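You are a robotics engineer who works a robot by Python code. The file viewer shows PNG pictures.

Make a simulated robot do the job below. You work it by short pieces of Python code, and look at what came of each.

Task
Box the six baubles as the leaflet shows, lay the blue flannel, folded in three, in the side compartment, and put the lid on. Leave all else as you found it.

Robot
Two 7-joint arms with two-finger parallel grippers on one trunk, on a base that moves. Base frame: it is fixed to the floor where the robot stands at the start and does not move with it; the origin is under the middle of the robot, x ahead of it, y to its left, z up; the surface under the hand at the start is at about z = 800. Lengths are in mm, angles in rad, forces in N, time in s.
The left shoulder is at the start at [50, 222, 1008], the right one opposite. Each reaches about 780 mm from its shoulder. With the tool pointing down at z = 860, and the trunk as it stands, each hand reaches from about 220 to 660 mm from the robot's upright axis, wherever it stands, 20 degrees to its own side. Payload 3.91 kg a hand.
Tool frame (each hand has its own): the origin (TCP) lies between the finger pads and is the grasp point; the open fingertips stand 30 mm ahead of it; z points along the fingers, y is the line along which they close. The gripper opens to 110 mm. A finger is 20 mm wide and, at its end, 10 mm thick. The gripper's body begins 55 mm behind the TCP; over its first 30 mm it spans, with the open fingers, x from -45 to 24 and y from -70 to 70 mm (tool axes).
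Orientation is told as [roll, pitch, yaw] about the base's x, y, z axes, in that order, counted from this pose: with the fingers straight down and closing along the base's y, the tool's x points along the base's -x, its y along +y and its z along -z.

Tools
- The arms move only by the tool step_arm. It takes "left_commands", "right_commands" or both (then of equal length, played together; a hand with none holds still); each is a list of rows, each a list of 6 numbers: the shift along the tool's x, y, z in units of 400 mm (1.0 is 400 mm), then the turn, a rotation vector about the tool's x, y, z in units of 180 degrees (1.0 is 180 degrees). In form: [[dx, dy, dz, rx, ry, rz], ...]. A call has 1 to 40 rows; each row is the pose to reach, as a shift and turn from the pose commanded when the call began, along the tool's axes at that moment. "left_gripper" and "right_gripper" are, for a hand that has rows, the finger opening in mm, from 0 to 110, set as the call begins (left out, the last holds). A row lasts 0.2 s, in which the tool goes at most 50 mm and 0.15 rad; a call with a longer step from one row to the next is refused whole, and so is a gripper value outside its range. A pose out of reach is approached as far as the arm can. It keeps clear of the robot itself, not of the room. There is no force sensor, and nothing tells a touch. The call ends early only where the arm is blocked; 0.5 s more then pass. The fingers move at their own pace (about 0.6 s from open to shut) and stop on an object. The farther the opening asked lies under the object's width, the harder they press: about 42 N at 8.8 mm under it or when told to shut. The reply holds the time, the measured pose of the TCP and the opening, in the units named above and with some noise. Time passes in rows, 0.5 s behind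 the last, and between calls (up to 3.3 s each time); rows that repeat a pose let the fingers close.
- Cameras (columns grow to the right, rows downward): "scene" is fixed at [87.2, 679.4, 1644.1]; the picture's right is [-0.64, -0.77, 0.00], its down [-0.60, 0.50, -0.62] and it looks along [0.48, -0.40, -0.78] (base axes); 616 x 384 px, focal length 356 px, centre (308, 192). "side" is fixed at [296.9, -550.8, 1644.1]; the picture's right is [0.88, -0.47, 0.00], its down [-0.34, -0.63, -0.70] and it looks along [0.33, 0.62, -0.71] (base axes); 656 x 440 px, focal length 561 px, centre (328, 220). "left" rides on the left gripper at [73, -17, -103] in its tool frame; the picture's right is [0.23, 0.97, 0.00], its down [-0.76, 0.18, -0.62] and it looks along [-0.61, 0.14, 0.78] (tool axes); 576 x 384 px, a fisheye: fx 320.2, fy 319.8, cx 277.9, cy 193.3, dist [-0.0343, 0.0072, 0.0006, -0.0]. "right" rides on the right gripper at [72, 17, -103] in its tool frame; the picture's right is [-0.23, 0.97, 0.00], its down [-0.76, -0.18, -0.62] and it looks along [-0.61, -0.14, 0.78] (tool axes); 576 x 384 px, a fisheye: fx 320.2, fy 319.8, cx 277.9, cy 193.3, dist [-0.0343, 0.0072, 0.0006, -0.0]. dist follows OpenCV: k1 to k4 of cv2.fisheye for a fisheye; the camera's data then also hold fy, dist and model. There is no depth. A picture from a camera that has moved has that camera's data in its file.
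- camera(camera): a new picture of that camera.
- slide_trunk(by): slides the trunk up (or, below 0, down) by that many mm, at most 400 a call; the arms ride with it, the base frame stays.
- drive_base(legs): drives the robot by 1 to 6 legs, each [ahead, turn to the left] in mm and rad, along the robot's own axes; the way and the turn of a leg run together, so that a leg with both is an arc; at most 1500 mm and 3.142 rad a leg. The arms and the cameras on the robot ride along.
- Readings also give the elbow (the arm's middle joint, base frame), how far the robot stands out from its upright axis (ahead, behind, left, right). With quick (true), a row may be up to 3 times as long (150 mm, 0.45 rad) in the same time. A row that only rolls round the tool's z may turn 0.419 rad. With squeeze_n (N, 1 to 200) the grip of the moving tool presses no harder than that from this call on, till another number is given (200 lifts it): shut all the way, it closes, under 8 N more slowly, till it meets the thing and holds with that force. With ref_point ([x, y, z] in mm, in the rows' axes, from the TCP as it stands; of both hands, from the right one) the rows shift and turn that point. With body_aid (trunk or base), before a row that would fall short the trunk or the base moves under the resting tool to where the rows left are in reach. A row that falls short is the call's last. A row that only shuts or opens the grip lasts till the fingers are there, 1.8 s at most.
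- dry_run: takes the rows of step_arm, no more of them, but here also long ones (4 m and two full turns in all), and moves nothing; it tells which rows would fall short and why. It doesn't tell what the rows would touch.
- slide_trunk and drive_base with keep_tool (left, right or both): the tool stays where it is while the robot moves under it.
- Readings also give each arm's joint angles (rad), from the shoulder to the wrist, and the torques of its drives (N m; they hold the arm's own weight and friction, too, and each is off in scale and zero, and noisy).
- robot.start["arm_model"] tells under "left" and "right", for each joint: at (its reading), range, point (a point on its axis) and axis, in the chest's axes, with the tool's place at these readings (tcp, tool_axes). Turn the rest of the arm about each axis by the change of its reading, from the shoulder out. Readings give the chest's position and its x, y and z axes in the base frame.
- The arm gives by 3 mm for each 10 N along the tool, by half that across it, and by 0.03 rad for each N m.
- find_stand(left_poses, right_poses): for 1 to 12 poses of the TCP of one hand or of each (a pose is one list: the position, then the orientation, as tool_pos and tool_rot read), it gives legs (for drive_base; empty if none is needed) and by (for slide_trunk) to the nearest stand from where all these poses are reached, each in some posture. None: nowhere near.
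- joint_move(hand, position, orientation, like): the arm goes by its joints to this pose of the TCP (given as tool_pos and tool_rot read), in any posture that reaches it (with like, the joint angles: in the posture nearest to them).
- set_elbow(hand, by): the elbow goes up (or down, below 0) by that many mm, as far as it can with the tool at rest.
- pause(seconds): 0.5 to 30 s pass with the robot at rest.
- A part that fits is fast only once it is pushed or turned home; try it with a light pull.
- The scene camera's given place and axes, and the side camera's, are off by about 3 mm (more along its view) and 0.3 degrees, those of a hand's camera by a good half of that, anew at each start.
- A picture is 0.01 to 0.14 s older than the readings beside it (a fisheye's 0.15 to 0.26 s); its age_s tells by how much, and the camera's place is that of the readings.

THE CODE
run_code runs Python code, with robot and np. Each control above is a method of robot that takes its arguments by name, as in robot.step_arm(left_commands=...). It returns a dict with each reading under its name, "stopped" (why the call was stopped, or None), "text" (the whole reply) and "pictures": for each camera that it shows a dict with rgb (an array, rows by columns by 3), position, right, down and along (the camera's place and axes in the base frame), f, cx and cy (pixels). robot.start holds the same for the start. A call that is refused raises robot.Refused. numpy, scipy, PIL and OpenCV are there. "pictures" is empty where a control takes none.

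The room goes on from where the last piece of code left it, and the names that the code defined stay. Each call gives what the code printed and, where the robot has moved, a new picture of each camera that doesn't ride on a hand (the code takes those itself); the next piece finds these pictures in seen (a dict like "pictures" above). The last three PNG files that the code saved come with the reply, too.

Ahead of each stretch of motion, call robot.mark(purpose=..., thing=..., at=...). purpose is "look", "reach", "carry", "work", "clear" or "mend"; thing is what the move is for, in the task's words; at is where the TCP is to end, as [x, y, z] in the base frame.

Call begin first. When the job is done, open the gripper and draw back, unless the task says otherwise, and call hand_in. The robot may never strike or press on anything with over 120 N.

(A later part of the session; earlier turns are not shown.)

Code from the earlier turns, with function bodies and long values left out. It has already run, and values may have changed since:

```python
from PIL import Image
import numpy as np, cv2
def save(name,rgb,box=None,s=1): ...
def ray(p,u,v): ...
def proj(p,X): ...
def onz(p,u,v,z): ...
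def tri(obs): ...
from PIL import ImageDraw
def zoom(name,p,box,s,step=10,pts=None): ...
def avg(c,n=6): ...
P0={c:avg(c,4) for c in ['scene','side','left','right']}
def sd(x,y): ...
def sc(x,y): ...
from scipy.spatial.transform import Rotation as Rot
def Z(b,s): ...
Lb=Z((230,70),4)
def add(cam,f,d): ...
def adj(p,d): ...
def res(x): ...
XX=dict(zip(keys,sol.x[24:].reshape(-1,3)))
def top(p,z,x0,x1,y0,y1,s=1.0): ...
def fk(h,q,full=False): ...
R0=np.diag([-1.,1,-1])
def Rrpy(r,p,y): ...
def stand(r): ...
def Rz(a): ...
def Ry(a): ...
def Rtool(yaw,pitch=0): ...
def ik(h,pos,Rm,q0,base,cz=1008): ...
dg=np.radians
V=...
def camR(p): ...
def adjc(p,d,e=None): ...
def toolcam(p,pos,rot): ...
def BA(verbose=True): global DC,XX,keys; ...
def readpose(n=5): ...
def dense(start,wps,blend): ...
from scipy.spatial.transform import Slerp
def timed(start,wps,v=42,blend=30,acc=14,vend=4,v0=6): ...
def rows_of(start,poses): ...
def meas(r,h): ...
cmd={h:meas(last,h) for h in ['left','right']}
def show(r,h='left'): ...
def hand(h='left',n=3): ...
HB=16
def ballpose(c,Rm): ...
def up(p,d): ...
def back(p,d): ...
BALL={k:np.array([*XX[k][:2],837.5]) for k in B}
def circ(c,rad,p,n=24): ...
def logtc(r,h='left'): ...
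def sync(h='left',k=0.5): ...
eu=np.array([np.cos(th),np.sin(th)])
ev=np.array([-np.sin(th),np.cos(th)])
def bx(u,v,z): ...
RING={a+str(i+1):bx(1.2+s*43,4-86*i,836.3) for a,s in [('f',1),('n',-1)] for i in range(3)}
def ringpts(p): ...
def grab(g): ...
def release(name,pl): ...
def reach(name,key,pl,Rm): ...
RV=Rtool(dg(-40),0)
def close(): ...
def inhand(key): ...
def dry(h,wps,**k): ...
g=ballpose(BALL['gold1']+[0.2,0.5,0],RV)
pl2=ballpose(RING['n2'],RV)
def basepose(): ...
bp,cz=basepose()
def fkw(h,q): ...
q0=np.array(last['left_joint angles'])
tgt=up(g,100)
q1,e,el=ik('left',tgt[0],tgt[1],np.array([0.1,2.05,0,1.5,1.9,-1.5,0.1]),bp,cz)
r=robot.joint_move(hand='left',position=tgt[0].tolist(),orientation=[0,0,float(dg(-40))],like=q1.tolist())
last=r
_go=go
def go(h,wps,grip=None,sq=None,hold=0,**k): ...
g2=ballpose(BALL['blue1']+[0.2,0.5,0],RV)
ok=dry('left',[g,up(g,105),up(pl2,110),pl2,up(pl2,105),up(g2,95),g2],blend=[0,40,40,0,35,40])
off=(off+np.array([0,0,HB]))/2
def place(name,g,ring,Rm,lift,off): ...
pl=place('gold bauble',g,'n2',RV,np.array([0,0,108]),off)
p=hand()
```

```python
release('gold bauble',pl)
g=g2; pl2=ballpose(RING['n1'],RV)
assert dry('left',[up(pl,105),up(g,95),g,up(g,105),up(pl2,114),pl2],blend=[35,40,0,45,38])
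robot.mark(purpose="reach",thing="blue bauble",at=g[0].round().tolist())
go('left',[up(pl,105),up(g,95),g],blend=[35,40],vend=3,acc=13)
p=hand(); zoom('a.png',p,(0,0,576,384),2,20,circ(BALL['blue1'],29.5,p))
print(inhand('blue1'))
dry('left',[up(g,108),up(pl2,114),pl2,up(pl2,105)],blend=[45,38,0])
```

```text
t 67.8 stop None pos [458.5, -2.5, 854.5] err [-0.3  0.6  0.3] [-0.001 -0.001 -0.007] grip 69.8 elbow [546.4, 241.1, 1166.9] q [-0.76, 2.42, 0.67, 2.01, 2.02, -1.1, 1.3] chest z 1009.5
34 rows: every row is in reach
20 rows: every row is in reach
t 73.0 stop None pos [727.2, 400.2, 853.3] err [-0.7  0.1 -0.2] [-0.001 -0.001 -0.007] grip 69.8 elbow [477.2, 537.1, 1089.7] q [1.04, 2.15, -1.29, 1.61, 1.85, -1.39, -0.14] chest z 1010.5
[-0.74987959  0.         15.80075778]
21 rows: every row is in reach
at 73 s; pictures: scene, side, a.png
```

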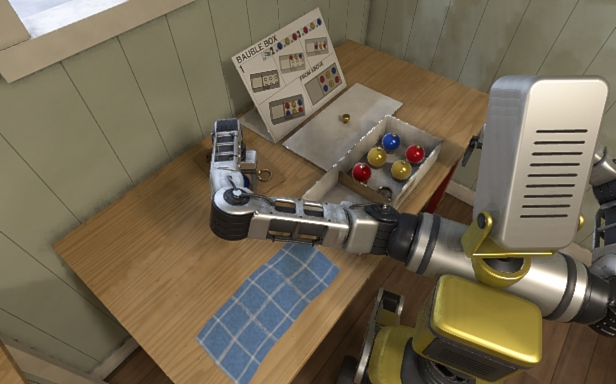

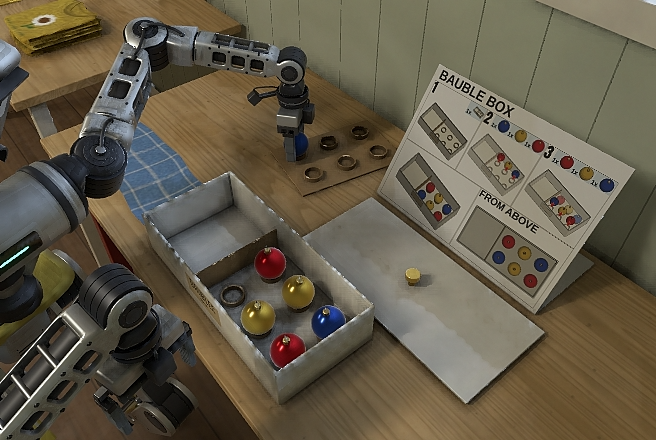

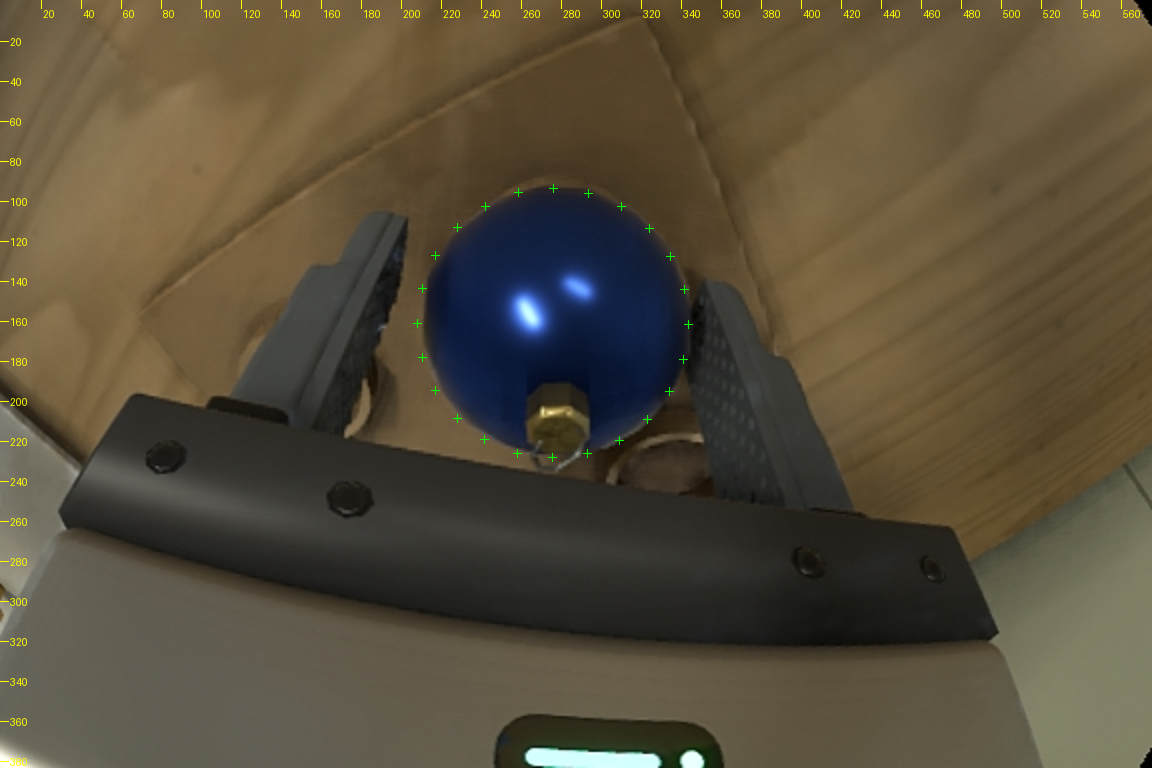

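```python
close()
pl=place('blue bauble',g,'n1',RV,np.array([0,0,108]),np.array([-0.6,0,16]))
p=hand(); zoom('a.png',p,(0,0,576,384),2,20,circ(RING['n1'],29.5,p))
```

```text
t 74.1 stop None pos [726.1, 399.2, 853.3] err [-1.8 -0.9 -0.2] [-0.001 -0.002 -0.007] grip 58.7 elbow [477.2, 537.1, 1089.7] q [1.04, 2.15, -1.29, 1.61, 1.85, -1.39, -0.14] chest z 1010.5
19 rows: every row is in reach
t 78.3 stop None pos [440.8, 82.5, 854.7] err [-1.1  0.7  0.5] [-0.001 -0.001 -0.007] grip 58.7 elbow [536.3, 308.3, 1194.2] q [-0.43, 2.34, 0.38, 2.34, 2.0, -0.99, 1.34] chest z 1010.2
at 78 s; pictures: scene, side, a.png
```

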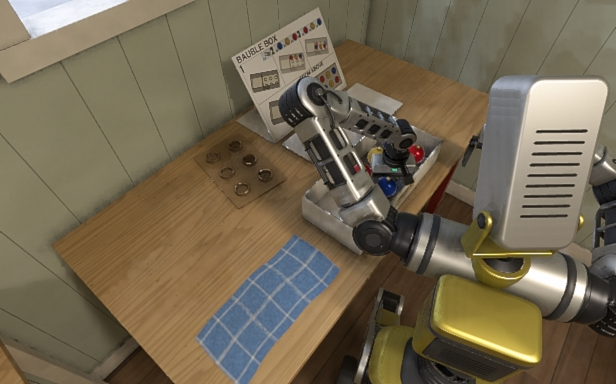

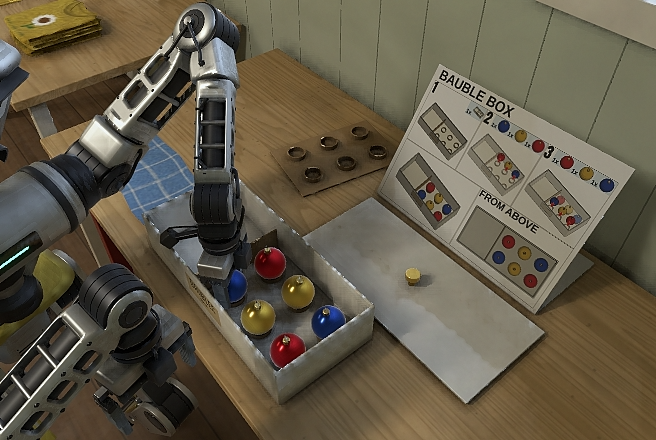

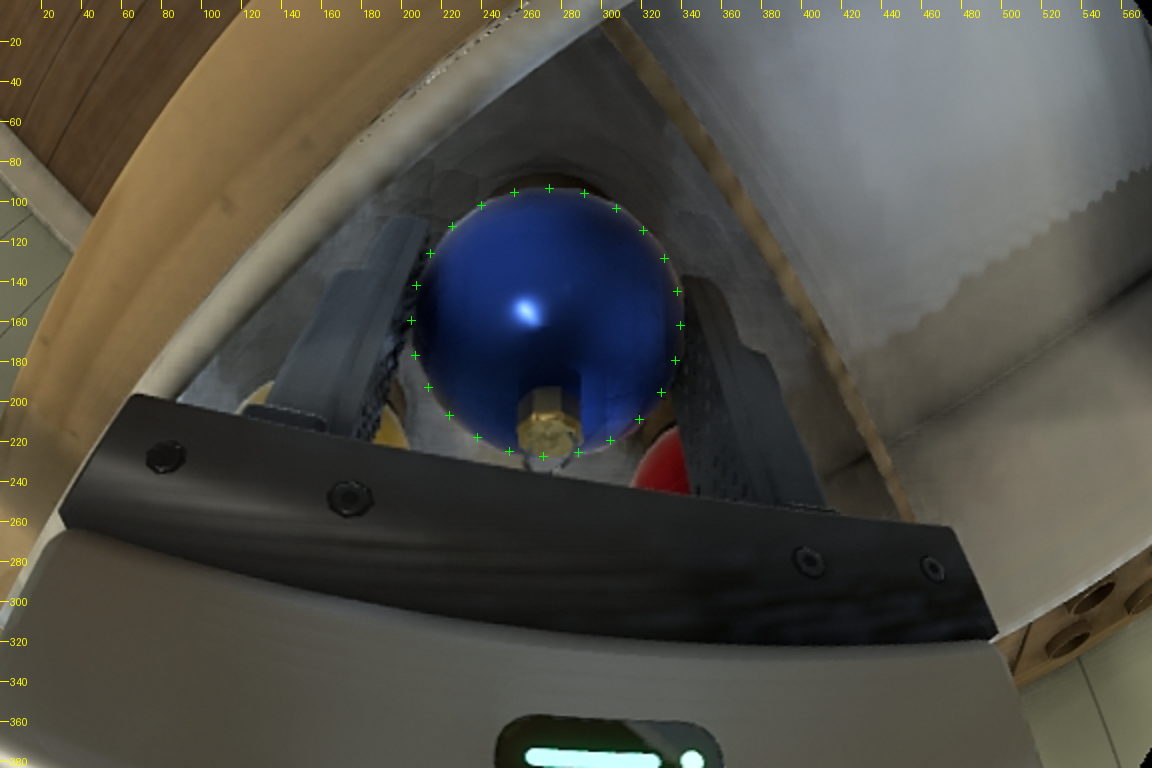

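```python
release('blue bauble',pl)
go('left',[up(pl,115)],v=35)
robot.mark(purpose="reach",thing="blue flannel",at=[265,597,969])
r=robot.drive_base(legs=[[0,1.525]]); last=r; print(r['text'])
cmd={h:meas(last,h) for h in ['left','right']}
P2={c:avg(c,3) for c in ['left','right']}
zoom('a.png',P2['left'],(0,0,576,384),2,20)
zoom('b.png',P2['right'],(0,0,576,384),2,20)
```

```text
t 78.9 stop None pos [440.8, 82.6, 854.7] err [-1.1  0.8  0.5] [-0.002 -0.001 -0.007] grip 69.8 elbow [537.2, 310.1, 1194.9] q [-0.43, 2.34, 0.38, 2.34, 2.0, -0.99, 1.34] chest z 1010.2
6 rows: every row is in reach
t 80.5 stop None pos [441.4, 82.8, 969.7] err [-0.5  1.   0.5] [-0.002 -0.001 -0.007] grip 69.8 elbow [517.3, 355.9, 1212.5] q [-0.18, 2.32, 0.52, 2.2, 2.31, -1.34, 1.19] chest z 1010.2
time_s: 84.6
left_tool_pos: [264.9, 596.1, 969.9]
left_tool_rot: [0.001, -0.002, 0.827]
left_grip_width: 69.8
left_joint angles: [-0.18, 2.318, 0.513, 2.197, 2.313, -1.337, 1.196]
left_joint torques: [5.18, 5.43, 4.13, -4.68, 0.1, 0.02, -0.04]
left_elbow: [0.0, 689.4, 1209.8]
right_tool_pos: [448.8, 416.0, 949.7]
right_tool_rot: [0.0, -0.001, 0.435]
right_grip_width: 110.4
right_joint angles: [1.587, 0.183, -1.154, 1.6, -1.541, 1.99, -1.716]
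right_joint torques: [11.79, -0.31, 5.14, 0.16, 0.1, -0.11, 0.12]
right_elbow: [505.3, 161.2, 1021.2]
trunk travel left (down, up): [-252.0, 231.0]
robot x, y, heading: [84.8, 248.1, 0.432]
stands out: [449.0, 293.0, 507.0, 322.0]
chest position: [82.9, 246.7, 1010.2]
chest axes: [[0.907, 0.4212, 0.0], [-0.4212, 0.907, 0.0001], [0.0001, -0.0001, 1.0]]
at 85 s; pictures: scene, side, a.png, b.png
```

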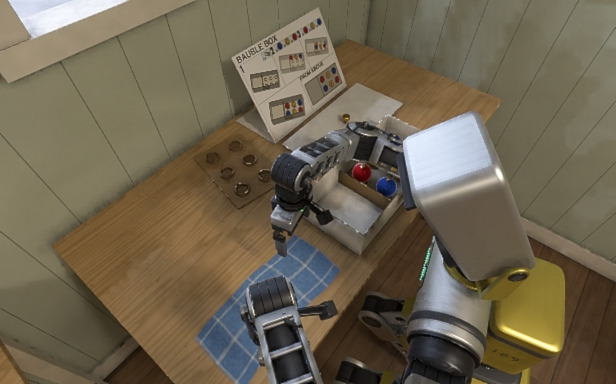

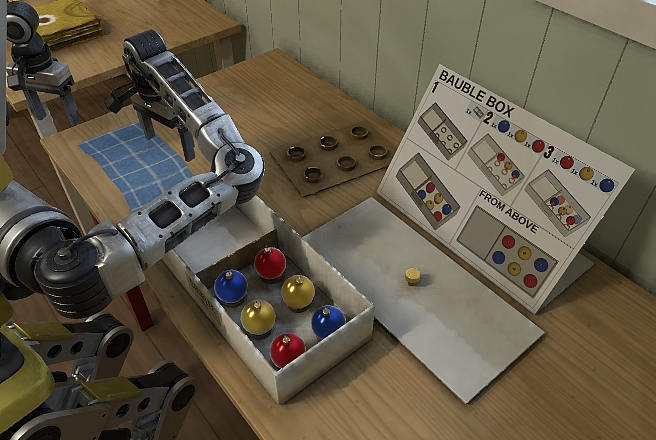

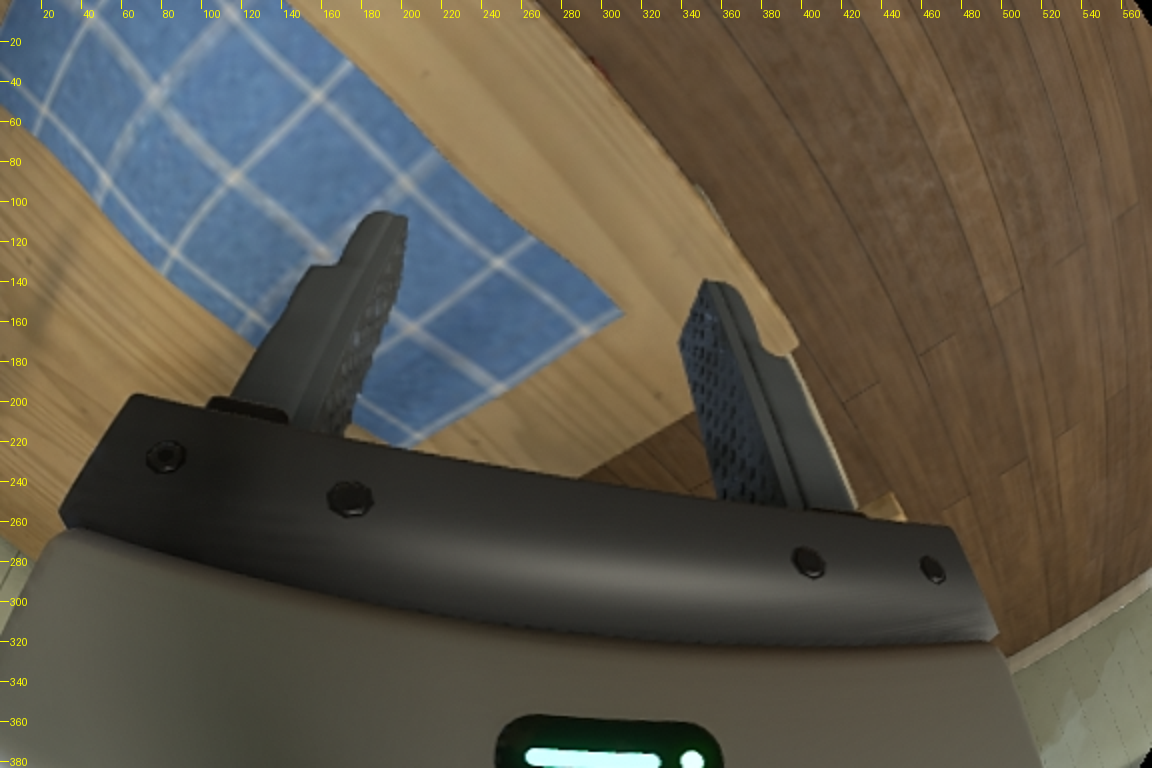

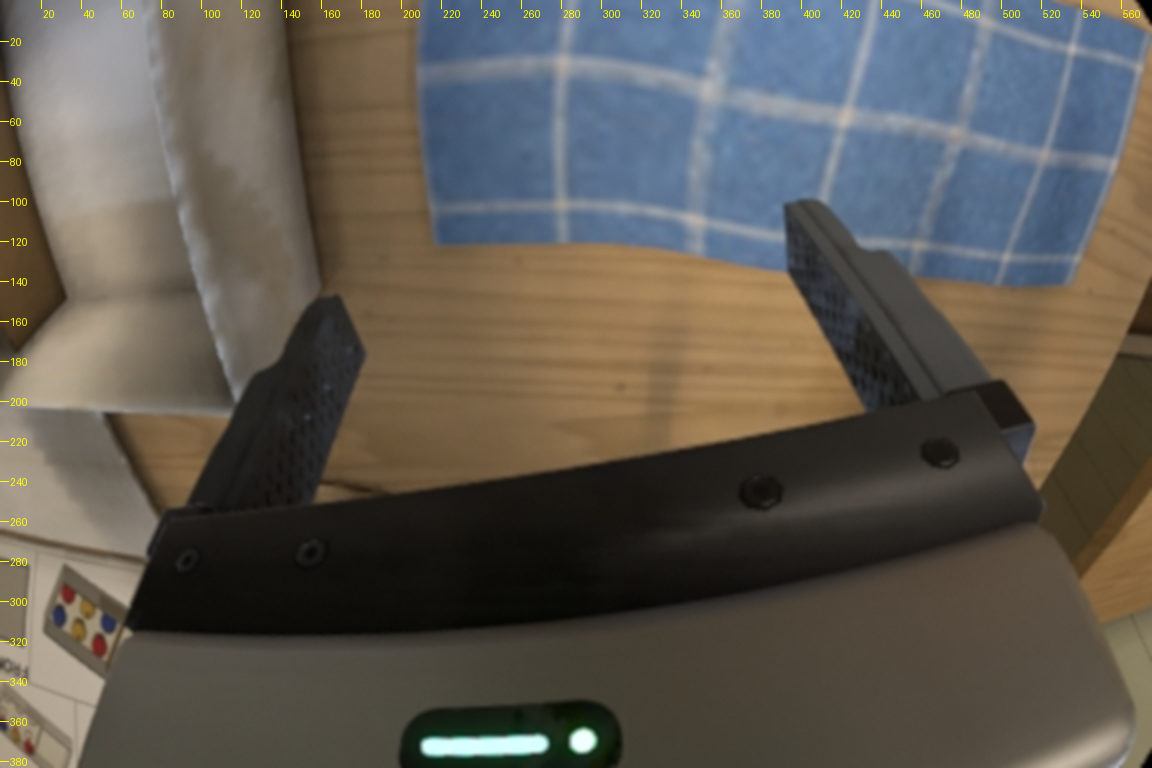

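```python
V['L2']=('left',P2['left']);V['R2']=('right',P2['right'])
z2=Z((0,0),2)
add('L2',z2,{'3m':(233,180),'3n':(319,96),'4n':(407,185),'5n':(499,263),'5m':(413,329),'3f':(173,254),'4f':(250,322),'2m':(157,94),'1m':(92,24),'1f':(44,107),'6n':(625,313)})
add('left',Lb,{'6n':(1105,208)})
add('R2',z2,{'1m':(563,65),'2m':(711,91),'3m':(846,118),'4m':(957,135),'5m':(1045,156),'5n':(1074,48),'1f':(561,207),'2f':(697,220),'4f':(917,246),'5f':(1006,259),'0f':(436,243),'6f':(1072,284)})
BA(False)
print({k:XX[k].round(1).tolist() for k in sorted(XX) if k[0].isdigit()})
def T(u,v,z): return np.array([*(eu*u+ev*v),z])
def uv_(p): return np.array([p[0]*eu[0]+p[1]*eu[1],p[0]*ev[0]+p[1]*ev[1],p[2]])
def topT(p,z,u0,u1,v0,v1,s=3,step=20):
    us=u1-(np.arange(int((u1-u0)*s))+.5)/s; vs=v1-(np.arange(int((v1-v0)*s))+.5)/s
    U,W=np.meshgrid(us,vs,indexing='ij')
    G=np.stack([U*eu[0]+W*ev[0],U*eu[1]+W*ev[1],np.full(U.shape,z)],-1)
    q=proj(p,G.reshape(-1,3)).reshape(*U.shape,2).astype(np.float32)
    im=Image.fromarray(cv2.remap(p['rgb'],q[...,0],q[...,1],cv2.INTER_CUBIC)); d=ImageDraw.Draw(im)
    for u in range(int(np.ceil(u0/step))*step,int(u1),step):
        d.text((2,(u1-u)*s-5),str(u),fill=(255,255,0))
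        for v in range(int(np.ceil(v0/step))*step,int(v1),step):
            x,y=(v1-v)*s,(u1-u)*s; d.ellipse([x-1,y-1,x+1,y+1],fill=(255,60,0))
    for v in range(int(np.ceil(v0/step))*step,int(v1),step): d.text(((v1-v)*s-8,2),str(v),fill=(255,255,0))
    return im
topT(adjc(P0['left'],DC['left']),799.5,380,600,200,680).save('a.png')
topT(adjc(P2['left'],DC['left']),799.5,380,600,360,680,4).save('b.png')
zoom('c.png',P2['left'],(150,20,330,240),5)
print({k:uv_(XX[k]).round(1).tolist() for k in ['0n','0f','6n','6f','A','B','divF','knob']})
```

```text
scene [0.4711, -0.2366, 2.3498, -0.0027, 0.001, 0.0013]
side [0.4739, 1.7246, -0.3047, -0.0001, 0.003, 0.0024]
left [-0.0218, 0.7809, 0.7068, 0.0018, 0.0078, 0.0013]
right [-1.1702, 0.1579, -1.1177, -0.0017, -0.0004, 0.0]
{'0f': [507.6, 372.5, 799.7], '0n': [349.6, 348.8, 797.3], '1f': [479.7, 423.3, 799.2], '1m': [418.8, 411.3, 798.7], '1n': [358.5, 407.3, 799.3], '2f': [472.7, 482.7, 799.6], '2m': [414.3, 471.6, 799.4], '2n': [355.7, 467.9, 798.6], '3f': [467.2, 541.5, 800.5], '3m': [407.2, 532.8, 800.1], '3n': [344.8, 527.1, 800.0], '4f': [454.5, 597.8, 800.0], '4m': [392.9, 592.8, 799.8], '4n': [335.5, 585.6, 799.0], '5f': [441.8, 658.5, 799.8], '5m': [380.1, 652.1, 799.6], '5n': [320.5, 642.3, 800.6], '6f': [439.0, 720.0, 801.1], '6n': [280.0, 696.4, 801.4]}
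{'0n': [409.3, 276.3, 797.3], '0f': [568.9, 269.8, 799.7], '6n': [406.6, 630.9, 801.4], '6f': [567.2, 624.0, 801.1], 'A': [392.8, 210.9, 891.9], 'B': [591.3, 210.1, 892.3], 'divF': [585.6, 44.8, 857.5], 'knob': [725.0, -189.8, 836.6]}
at 85 s; pictures: a.png, b.png, c.png
```

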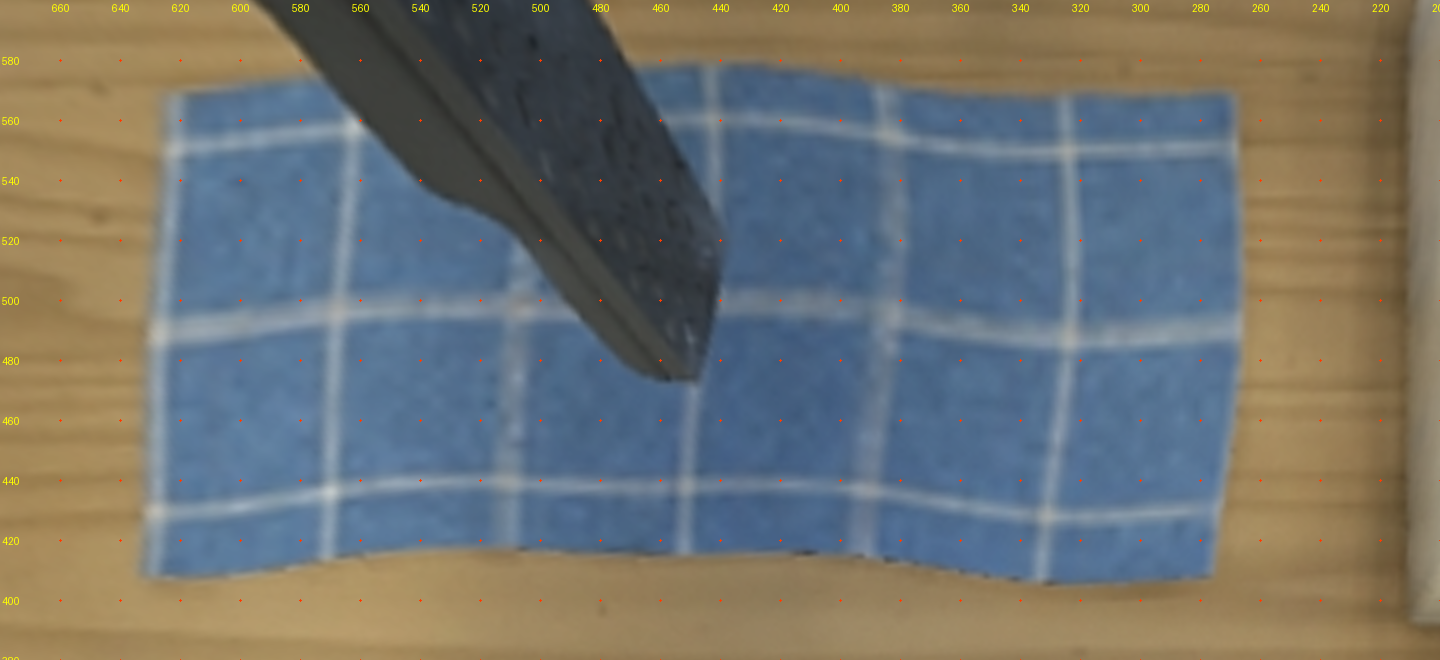

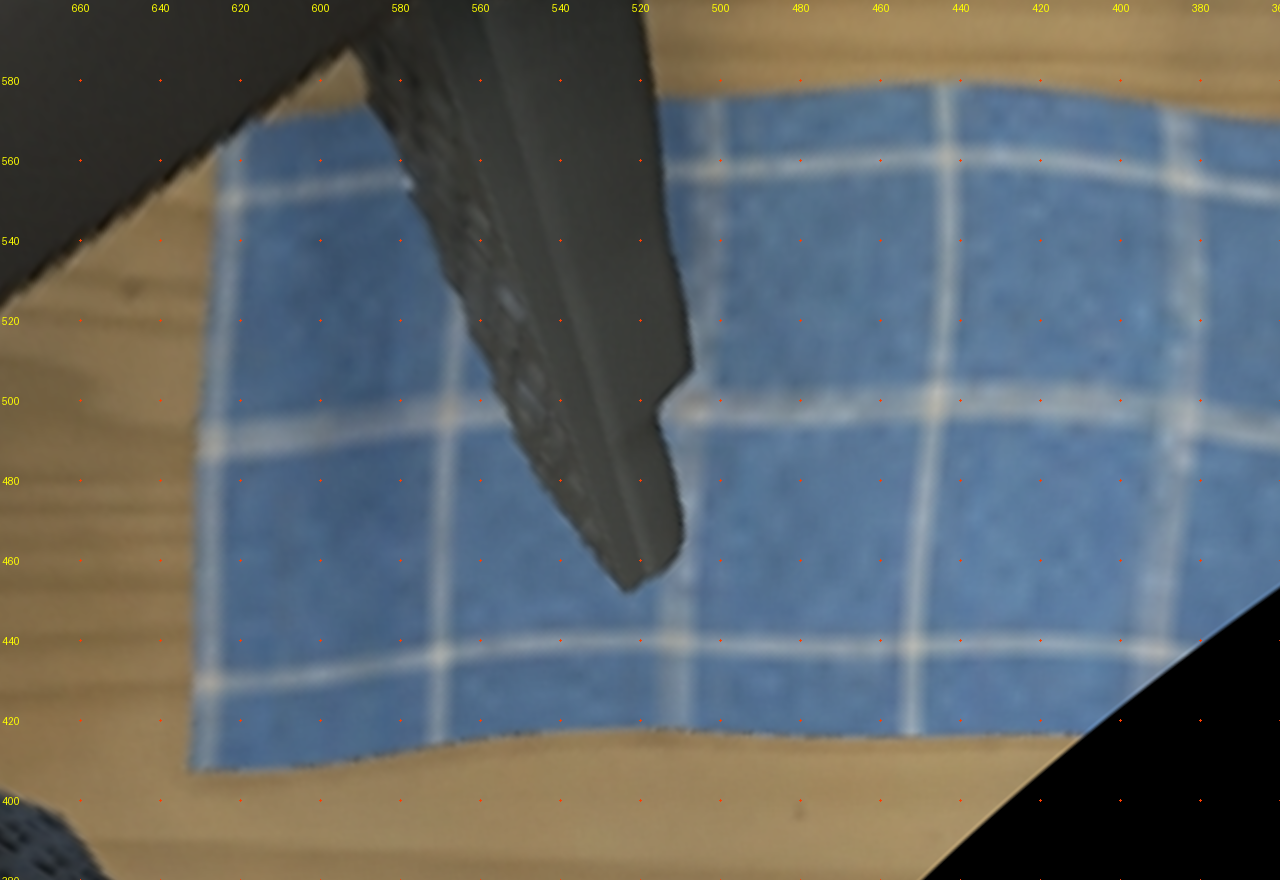

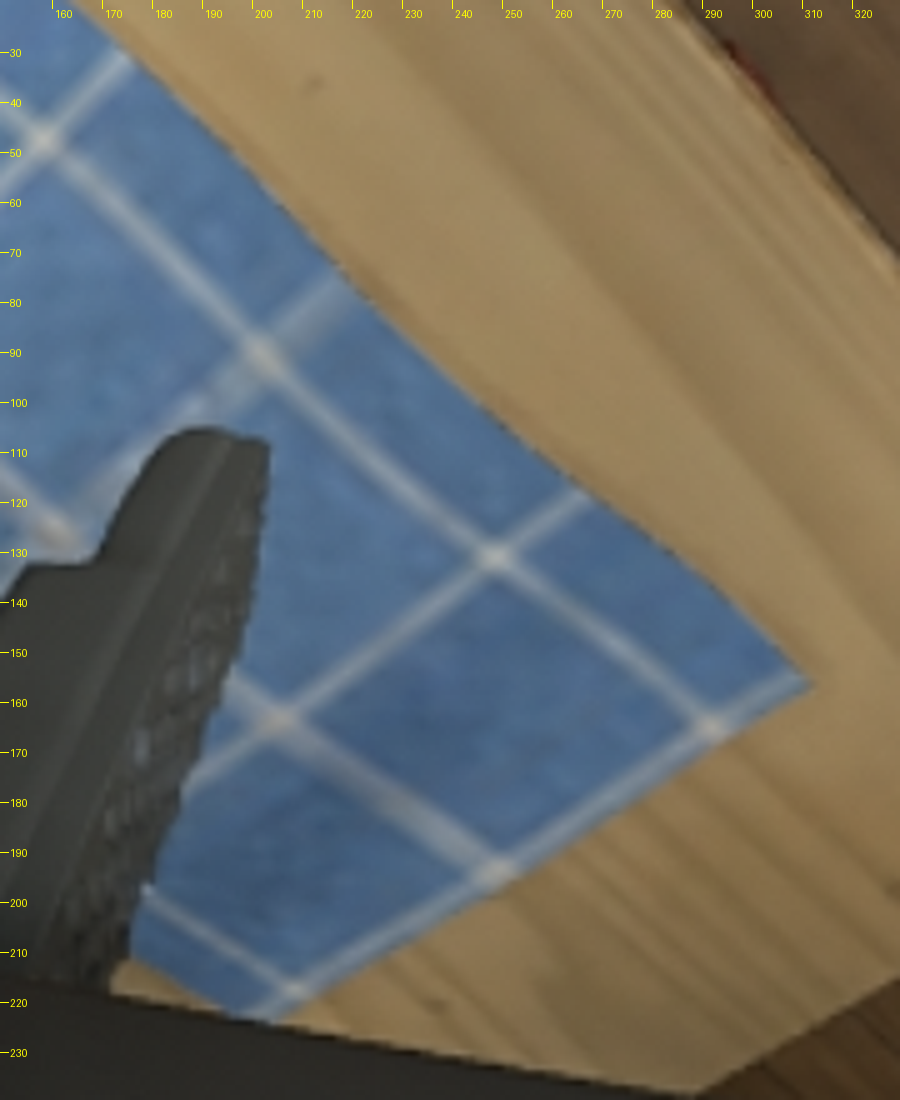

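```python
def resample(start,poses,n):
    if len(poses)==n: return poses
    P=np.array([start[0]]+[p[0] for p in poses]); Q=Rot.from_matrix([start[1]]+[p[1] for p in poses]); t=np.arange(len(P)); tt=np.linspace(0,t[-1],n+1)[1:]
    RR=Slerp(t,Q)(tt).as_matrix()
    return [(np.array([np.interp(a,t,P[:,k]) for k in range(3)]),RR[i]) for i,a in enumerate(tt)]
def go2(wl,wr,gl=None,gr=None,do=True,**k):
    global last
    pl_,pr_=timed(cmd['left'],wl,**k),timed(cmd['right'],wr,**k); n=max(len(pl_),len(pr_))
    pl_,pr_=resample(cmd['left'],pl_,n),resample(cmd['right'],pr_,n)
    a=dict(left_commands=rows_of(cmd['left'],pl_),right_commands=rows_of(cmd['right'],pr_))
    t=robot.dry_run(**a)['text']; print(n,t)
    if not do: return
    assert t.startswith('every row')
    if gl is not None: a['left_gripper']=gl
    if gr is not None: a['right_gripper']=gr
    r=robot.step_arm(**a); last=r; cmd['left']=pl_[-1]; cmd['right']=pr_[-1]; show(r,'left'); show(r,'right')
    if r['stopped'] or 'short' in r['text']: print(r['text']); raise RuntimeError('stopped')
RF=Rtool(dg(8.5),0)
p6=(T(488,610,828),RF)
W=(np.array([620,-130,950.]),Rtool(dg(-5),0))
go2([up(p6,55)],[W],do=False)
go2([up(p6,55)],[(np.array([600,250,945.]),Rtool(dg(15),0)),W],do=False,blend=100)
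kn=(np.array([748,-49,840.]),Rtool(dg(-5),0))
dry('right',[W,up(kn,70),kn,up(kn,100),(bx(0,0,960),kn[1]),(bx(0,0,930),kn[1])],blend=[0,20,0,20,20])
```

```text
17 every row is in reach
18 every row is in reach
32 rows: every row is in reach
at 85 s; pictures: scene, side
```

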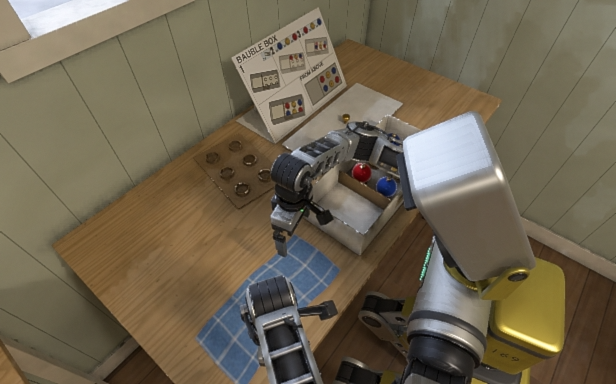

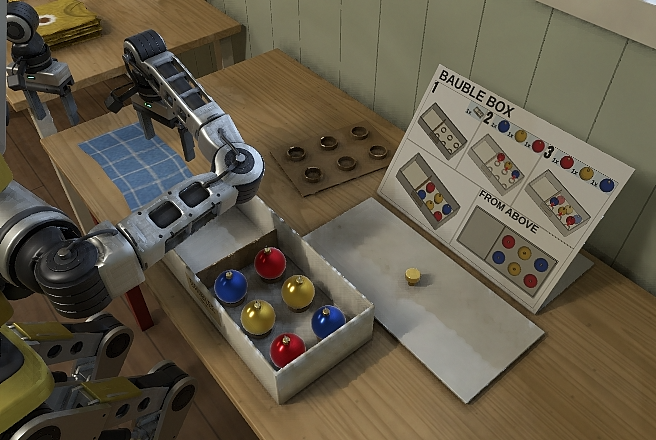

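```python
robot.mark(purpose="reach",thing="blue flannel",at=p6[0].round().tolist())
go2([up(p6,45)],[W],gl=46,gr=56)
p=hand(); 
def tips(p,pose,w,dz=0): return proj(p,np.array([pose[0]+pose[1]@np.array([x,y,30.+dz]) for x in (-10,10) for y in (-w/2-10,-w/2,w/2,w/2+10)]))
zoom('a.png',p,(0,0,576,384),2,20,tips(p,p6,46))
topT(p,799.5,400,580,500,680,5).save('b.png')
```

```text
17 every row is in reach
t 88.4 stop None pos [364.9, 692.2, 871.5] err [ 1.1  0.9 -1.5] [-0.002 -0.002  0.004] grip 45.5 elbow [97.8, 723.4, 1158.6] q [-0.74, 2.35, 0.59, 1.78, 2.08, -1.18, 0.32] chest z 1011.1
t 88.4 stop None pos [619.8, -129.9, 948.7] err [-0.2  0.1 -1.3] [-0.001 -0.002 -0.001] grip 56.5 elbow [366.0, -196.3, 1023.2] q [1.67, 1.57, -1.24, 1.47, -1.62, 2.0, -2.73] chest z 1011.1
at 88 s; pictures: scene, side, a.png, b.png
```

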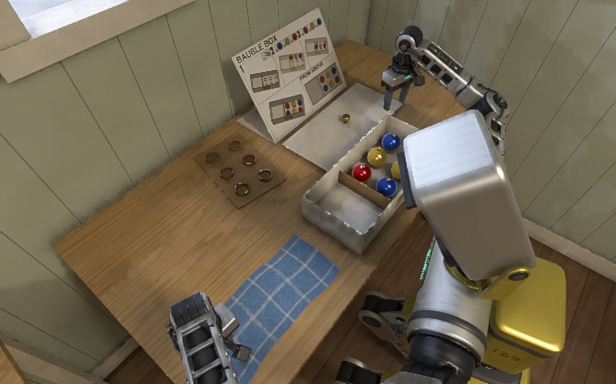

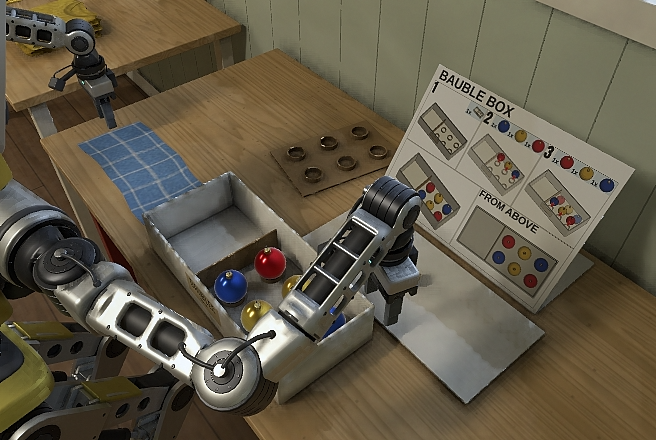

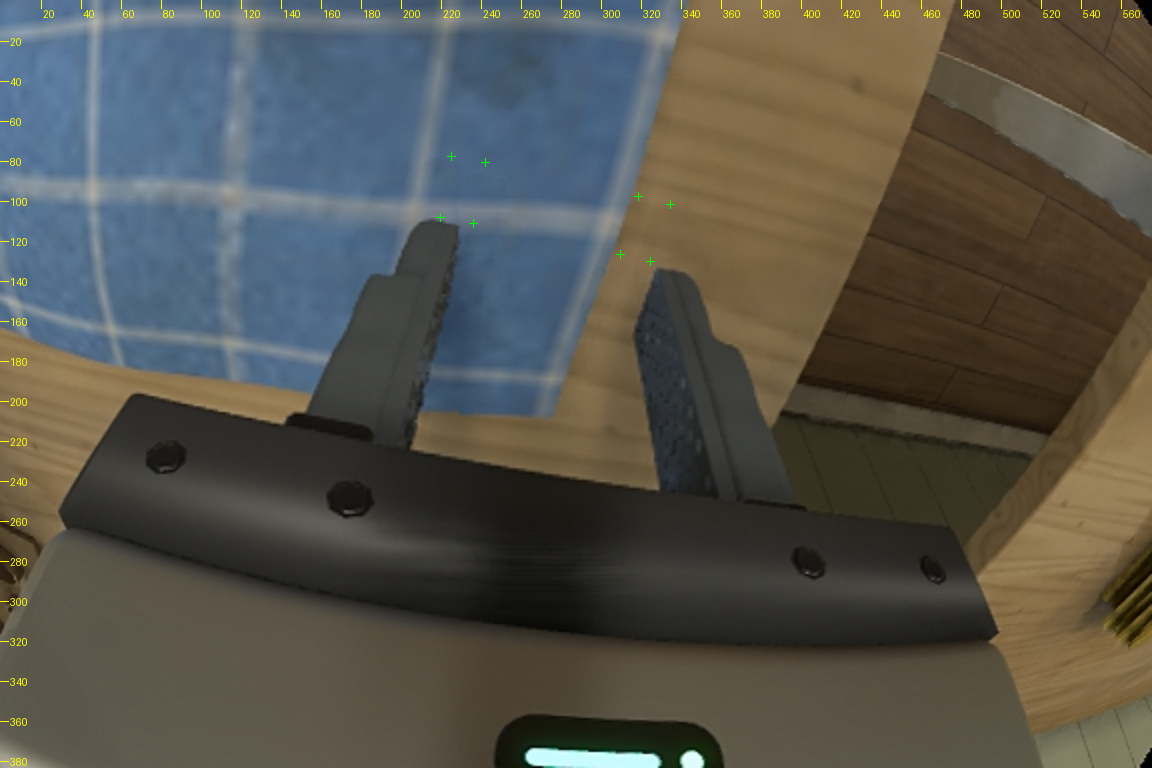

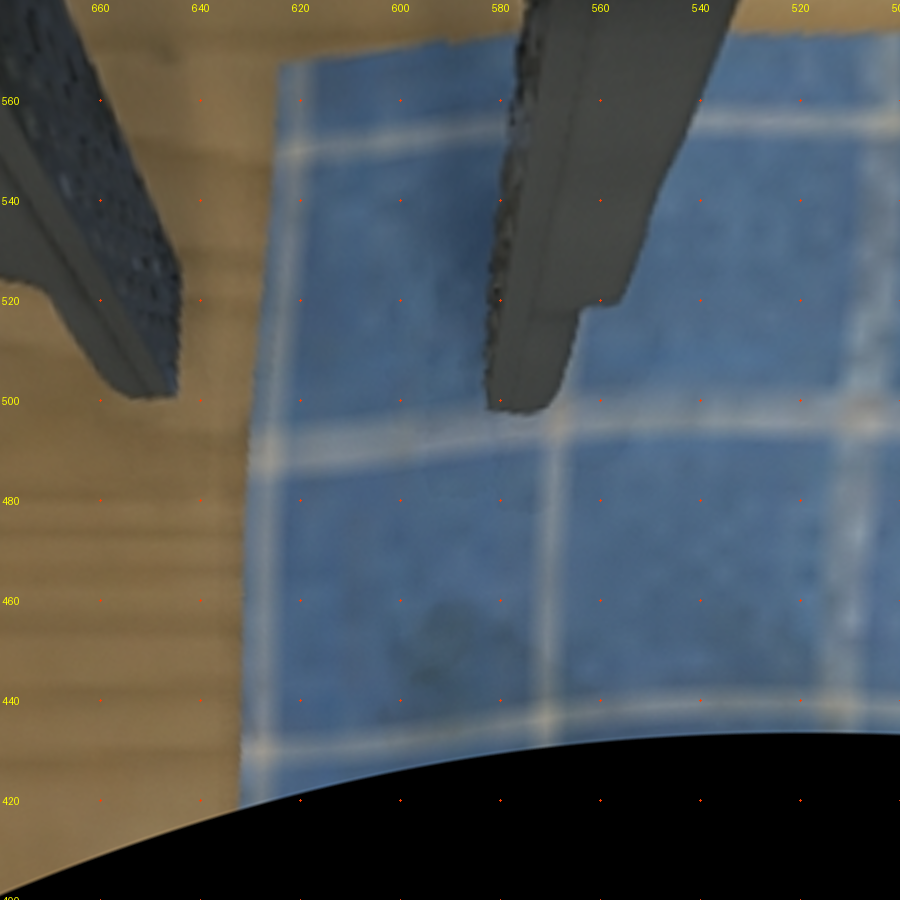

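```python
t0=last['left_joint torques']
sync(k=0.6)
p6=(T(488,610,827),RF)
r=go('left',[p6],v=18,vend=2); print(t0,r['left_joint torques'])
p=hand(); print(p['position'])
zoom('a.png',p,(130,40,450,260),4,20,tips(p,(T(488,610,829),RF),46))
```

```text
4 rows: every row is in reach
t 89.4 stop None pos [362.0, 691.2, 831.7] err [-1.8 -0.1  4.7] [-0.006 -0.005 -0.007] grip 45.4 elbow [107.8, 726.4, 1147.4] q [-0.83, 2.36, 0.56, 1.79, 2.03, -1.08, 0.34] chest z 1012.1
[10.24, 4.76, 5.01, -3.28, 0.01, 0.02, -0.04] [6.26, 3.45, 3.24, -2.13, 0.05, 0.53, -0.02]
[295.68851211 663.5588575  935.336972  ]
at 89 s; pictures: scene, side, a.png
```

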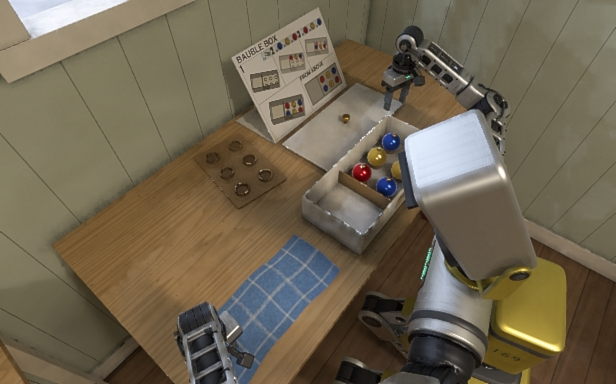

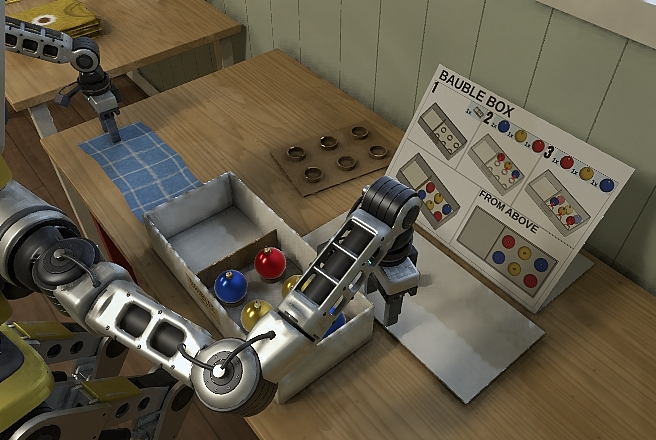

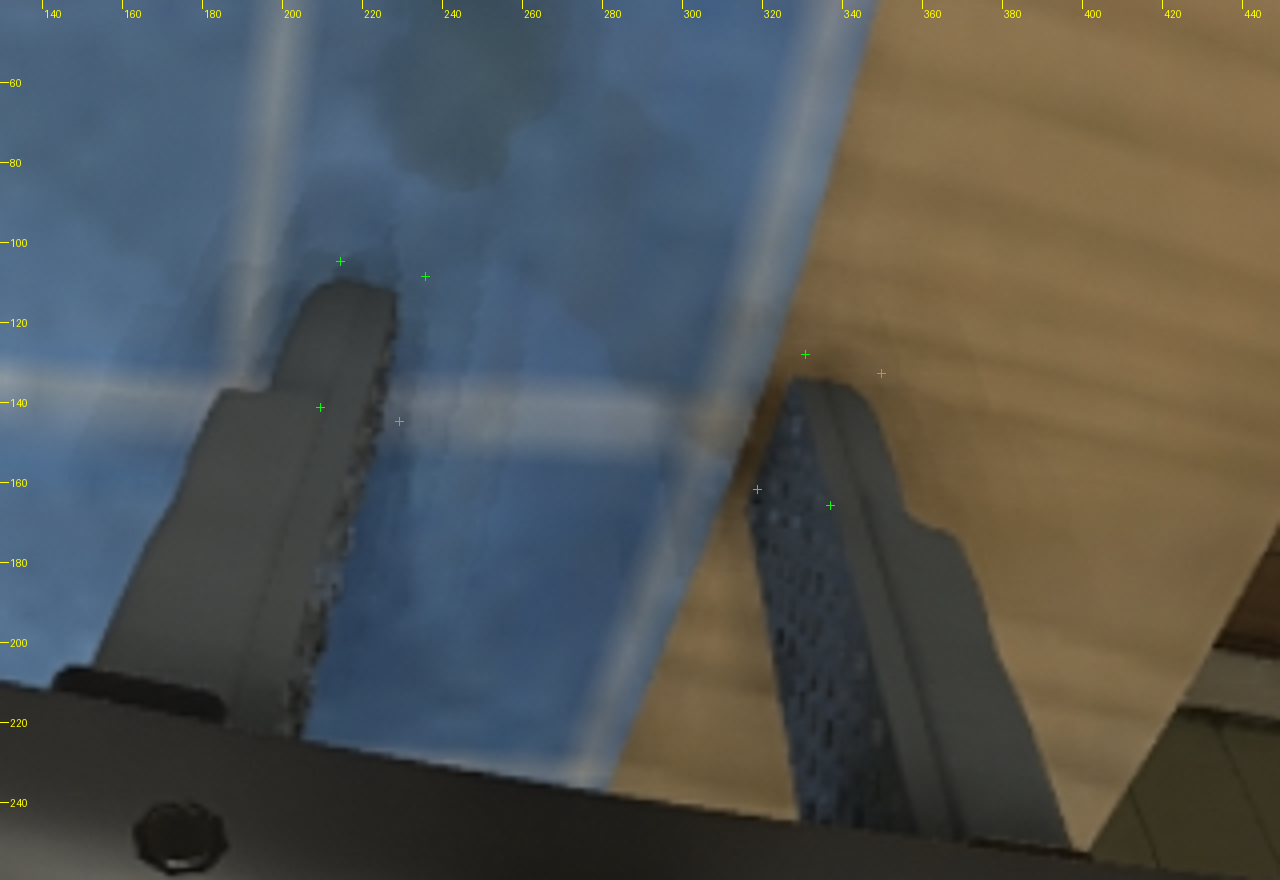

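```python
robot.mark(purpose="work",thing="blue flannel",at=T(492,400,836).round().tolist())
p6=(T(488,610,828.5),RF)
r=go('left',[p6],grip=0,sq=30,hold=5)
p=hand(); 
zoom('a.png',p,(100,0,450,260),4,20)
s_=avg('side',3); zoom('b.png',s_,(60,90,220,230),7)
```

```text
1 rows: every row is in reach
t 90.9 stop None pos [362.5, 690.8, 831.9] err [-1.3 -0.5  3.4] [ 0.001 -0.004  0.002] grip 2.4 elbow [108.3, 727.2, 1148.0] q [-0.83, 2.36, 0.56, 1.8, 2.02, -1.08, 0.35] chest z 1011.8
at 91 s; pictures: scene, side, a.png, b.png
```

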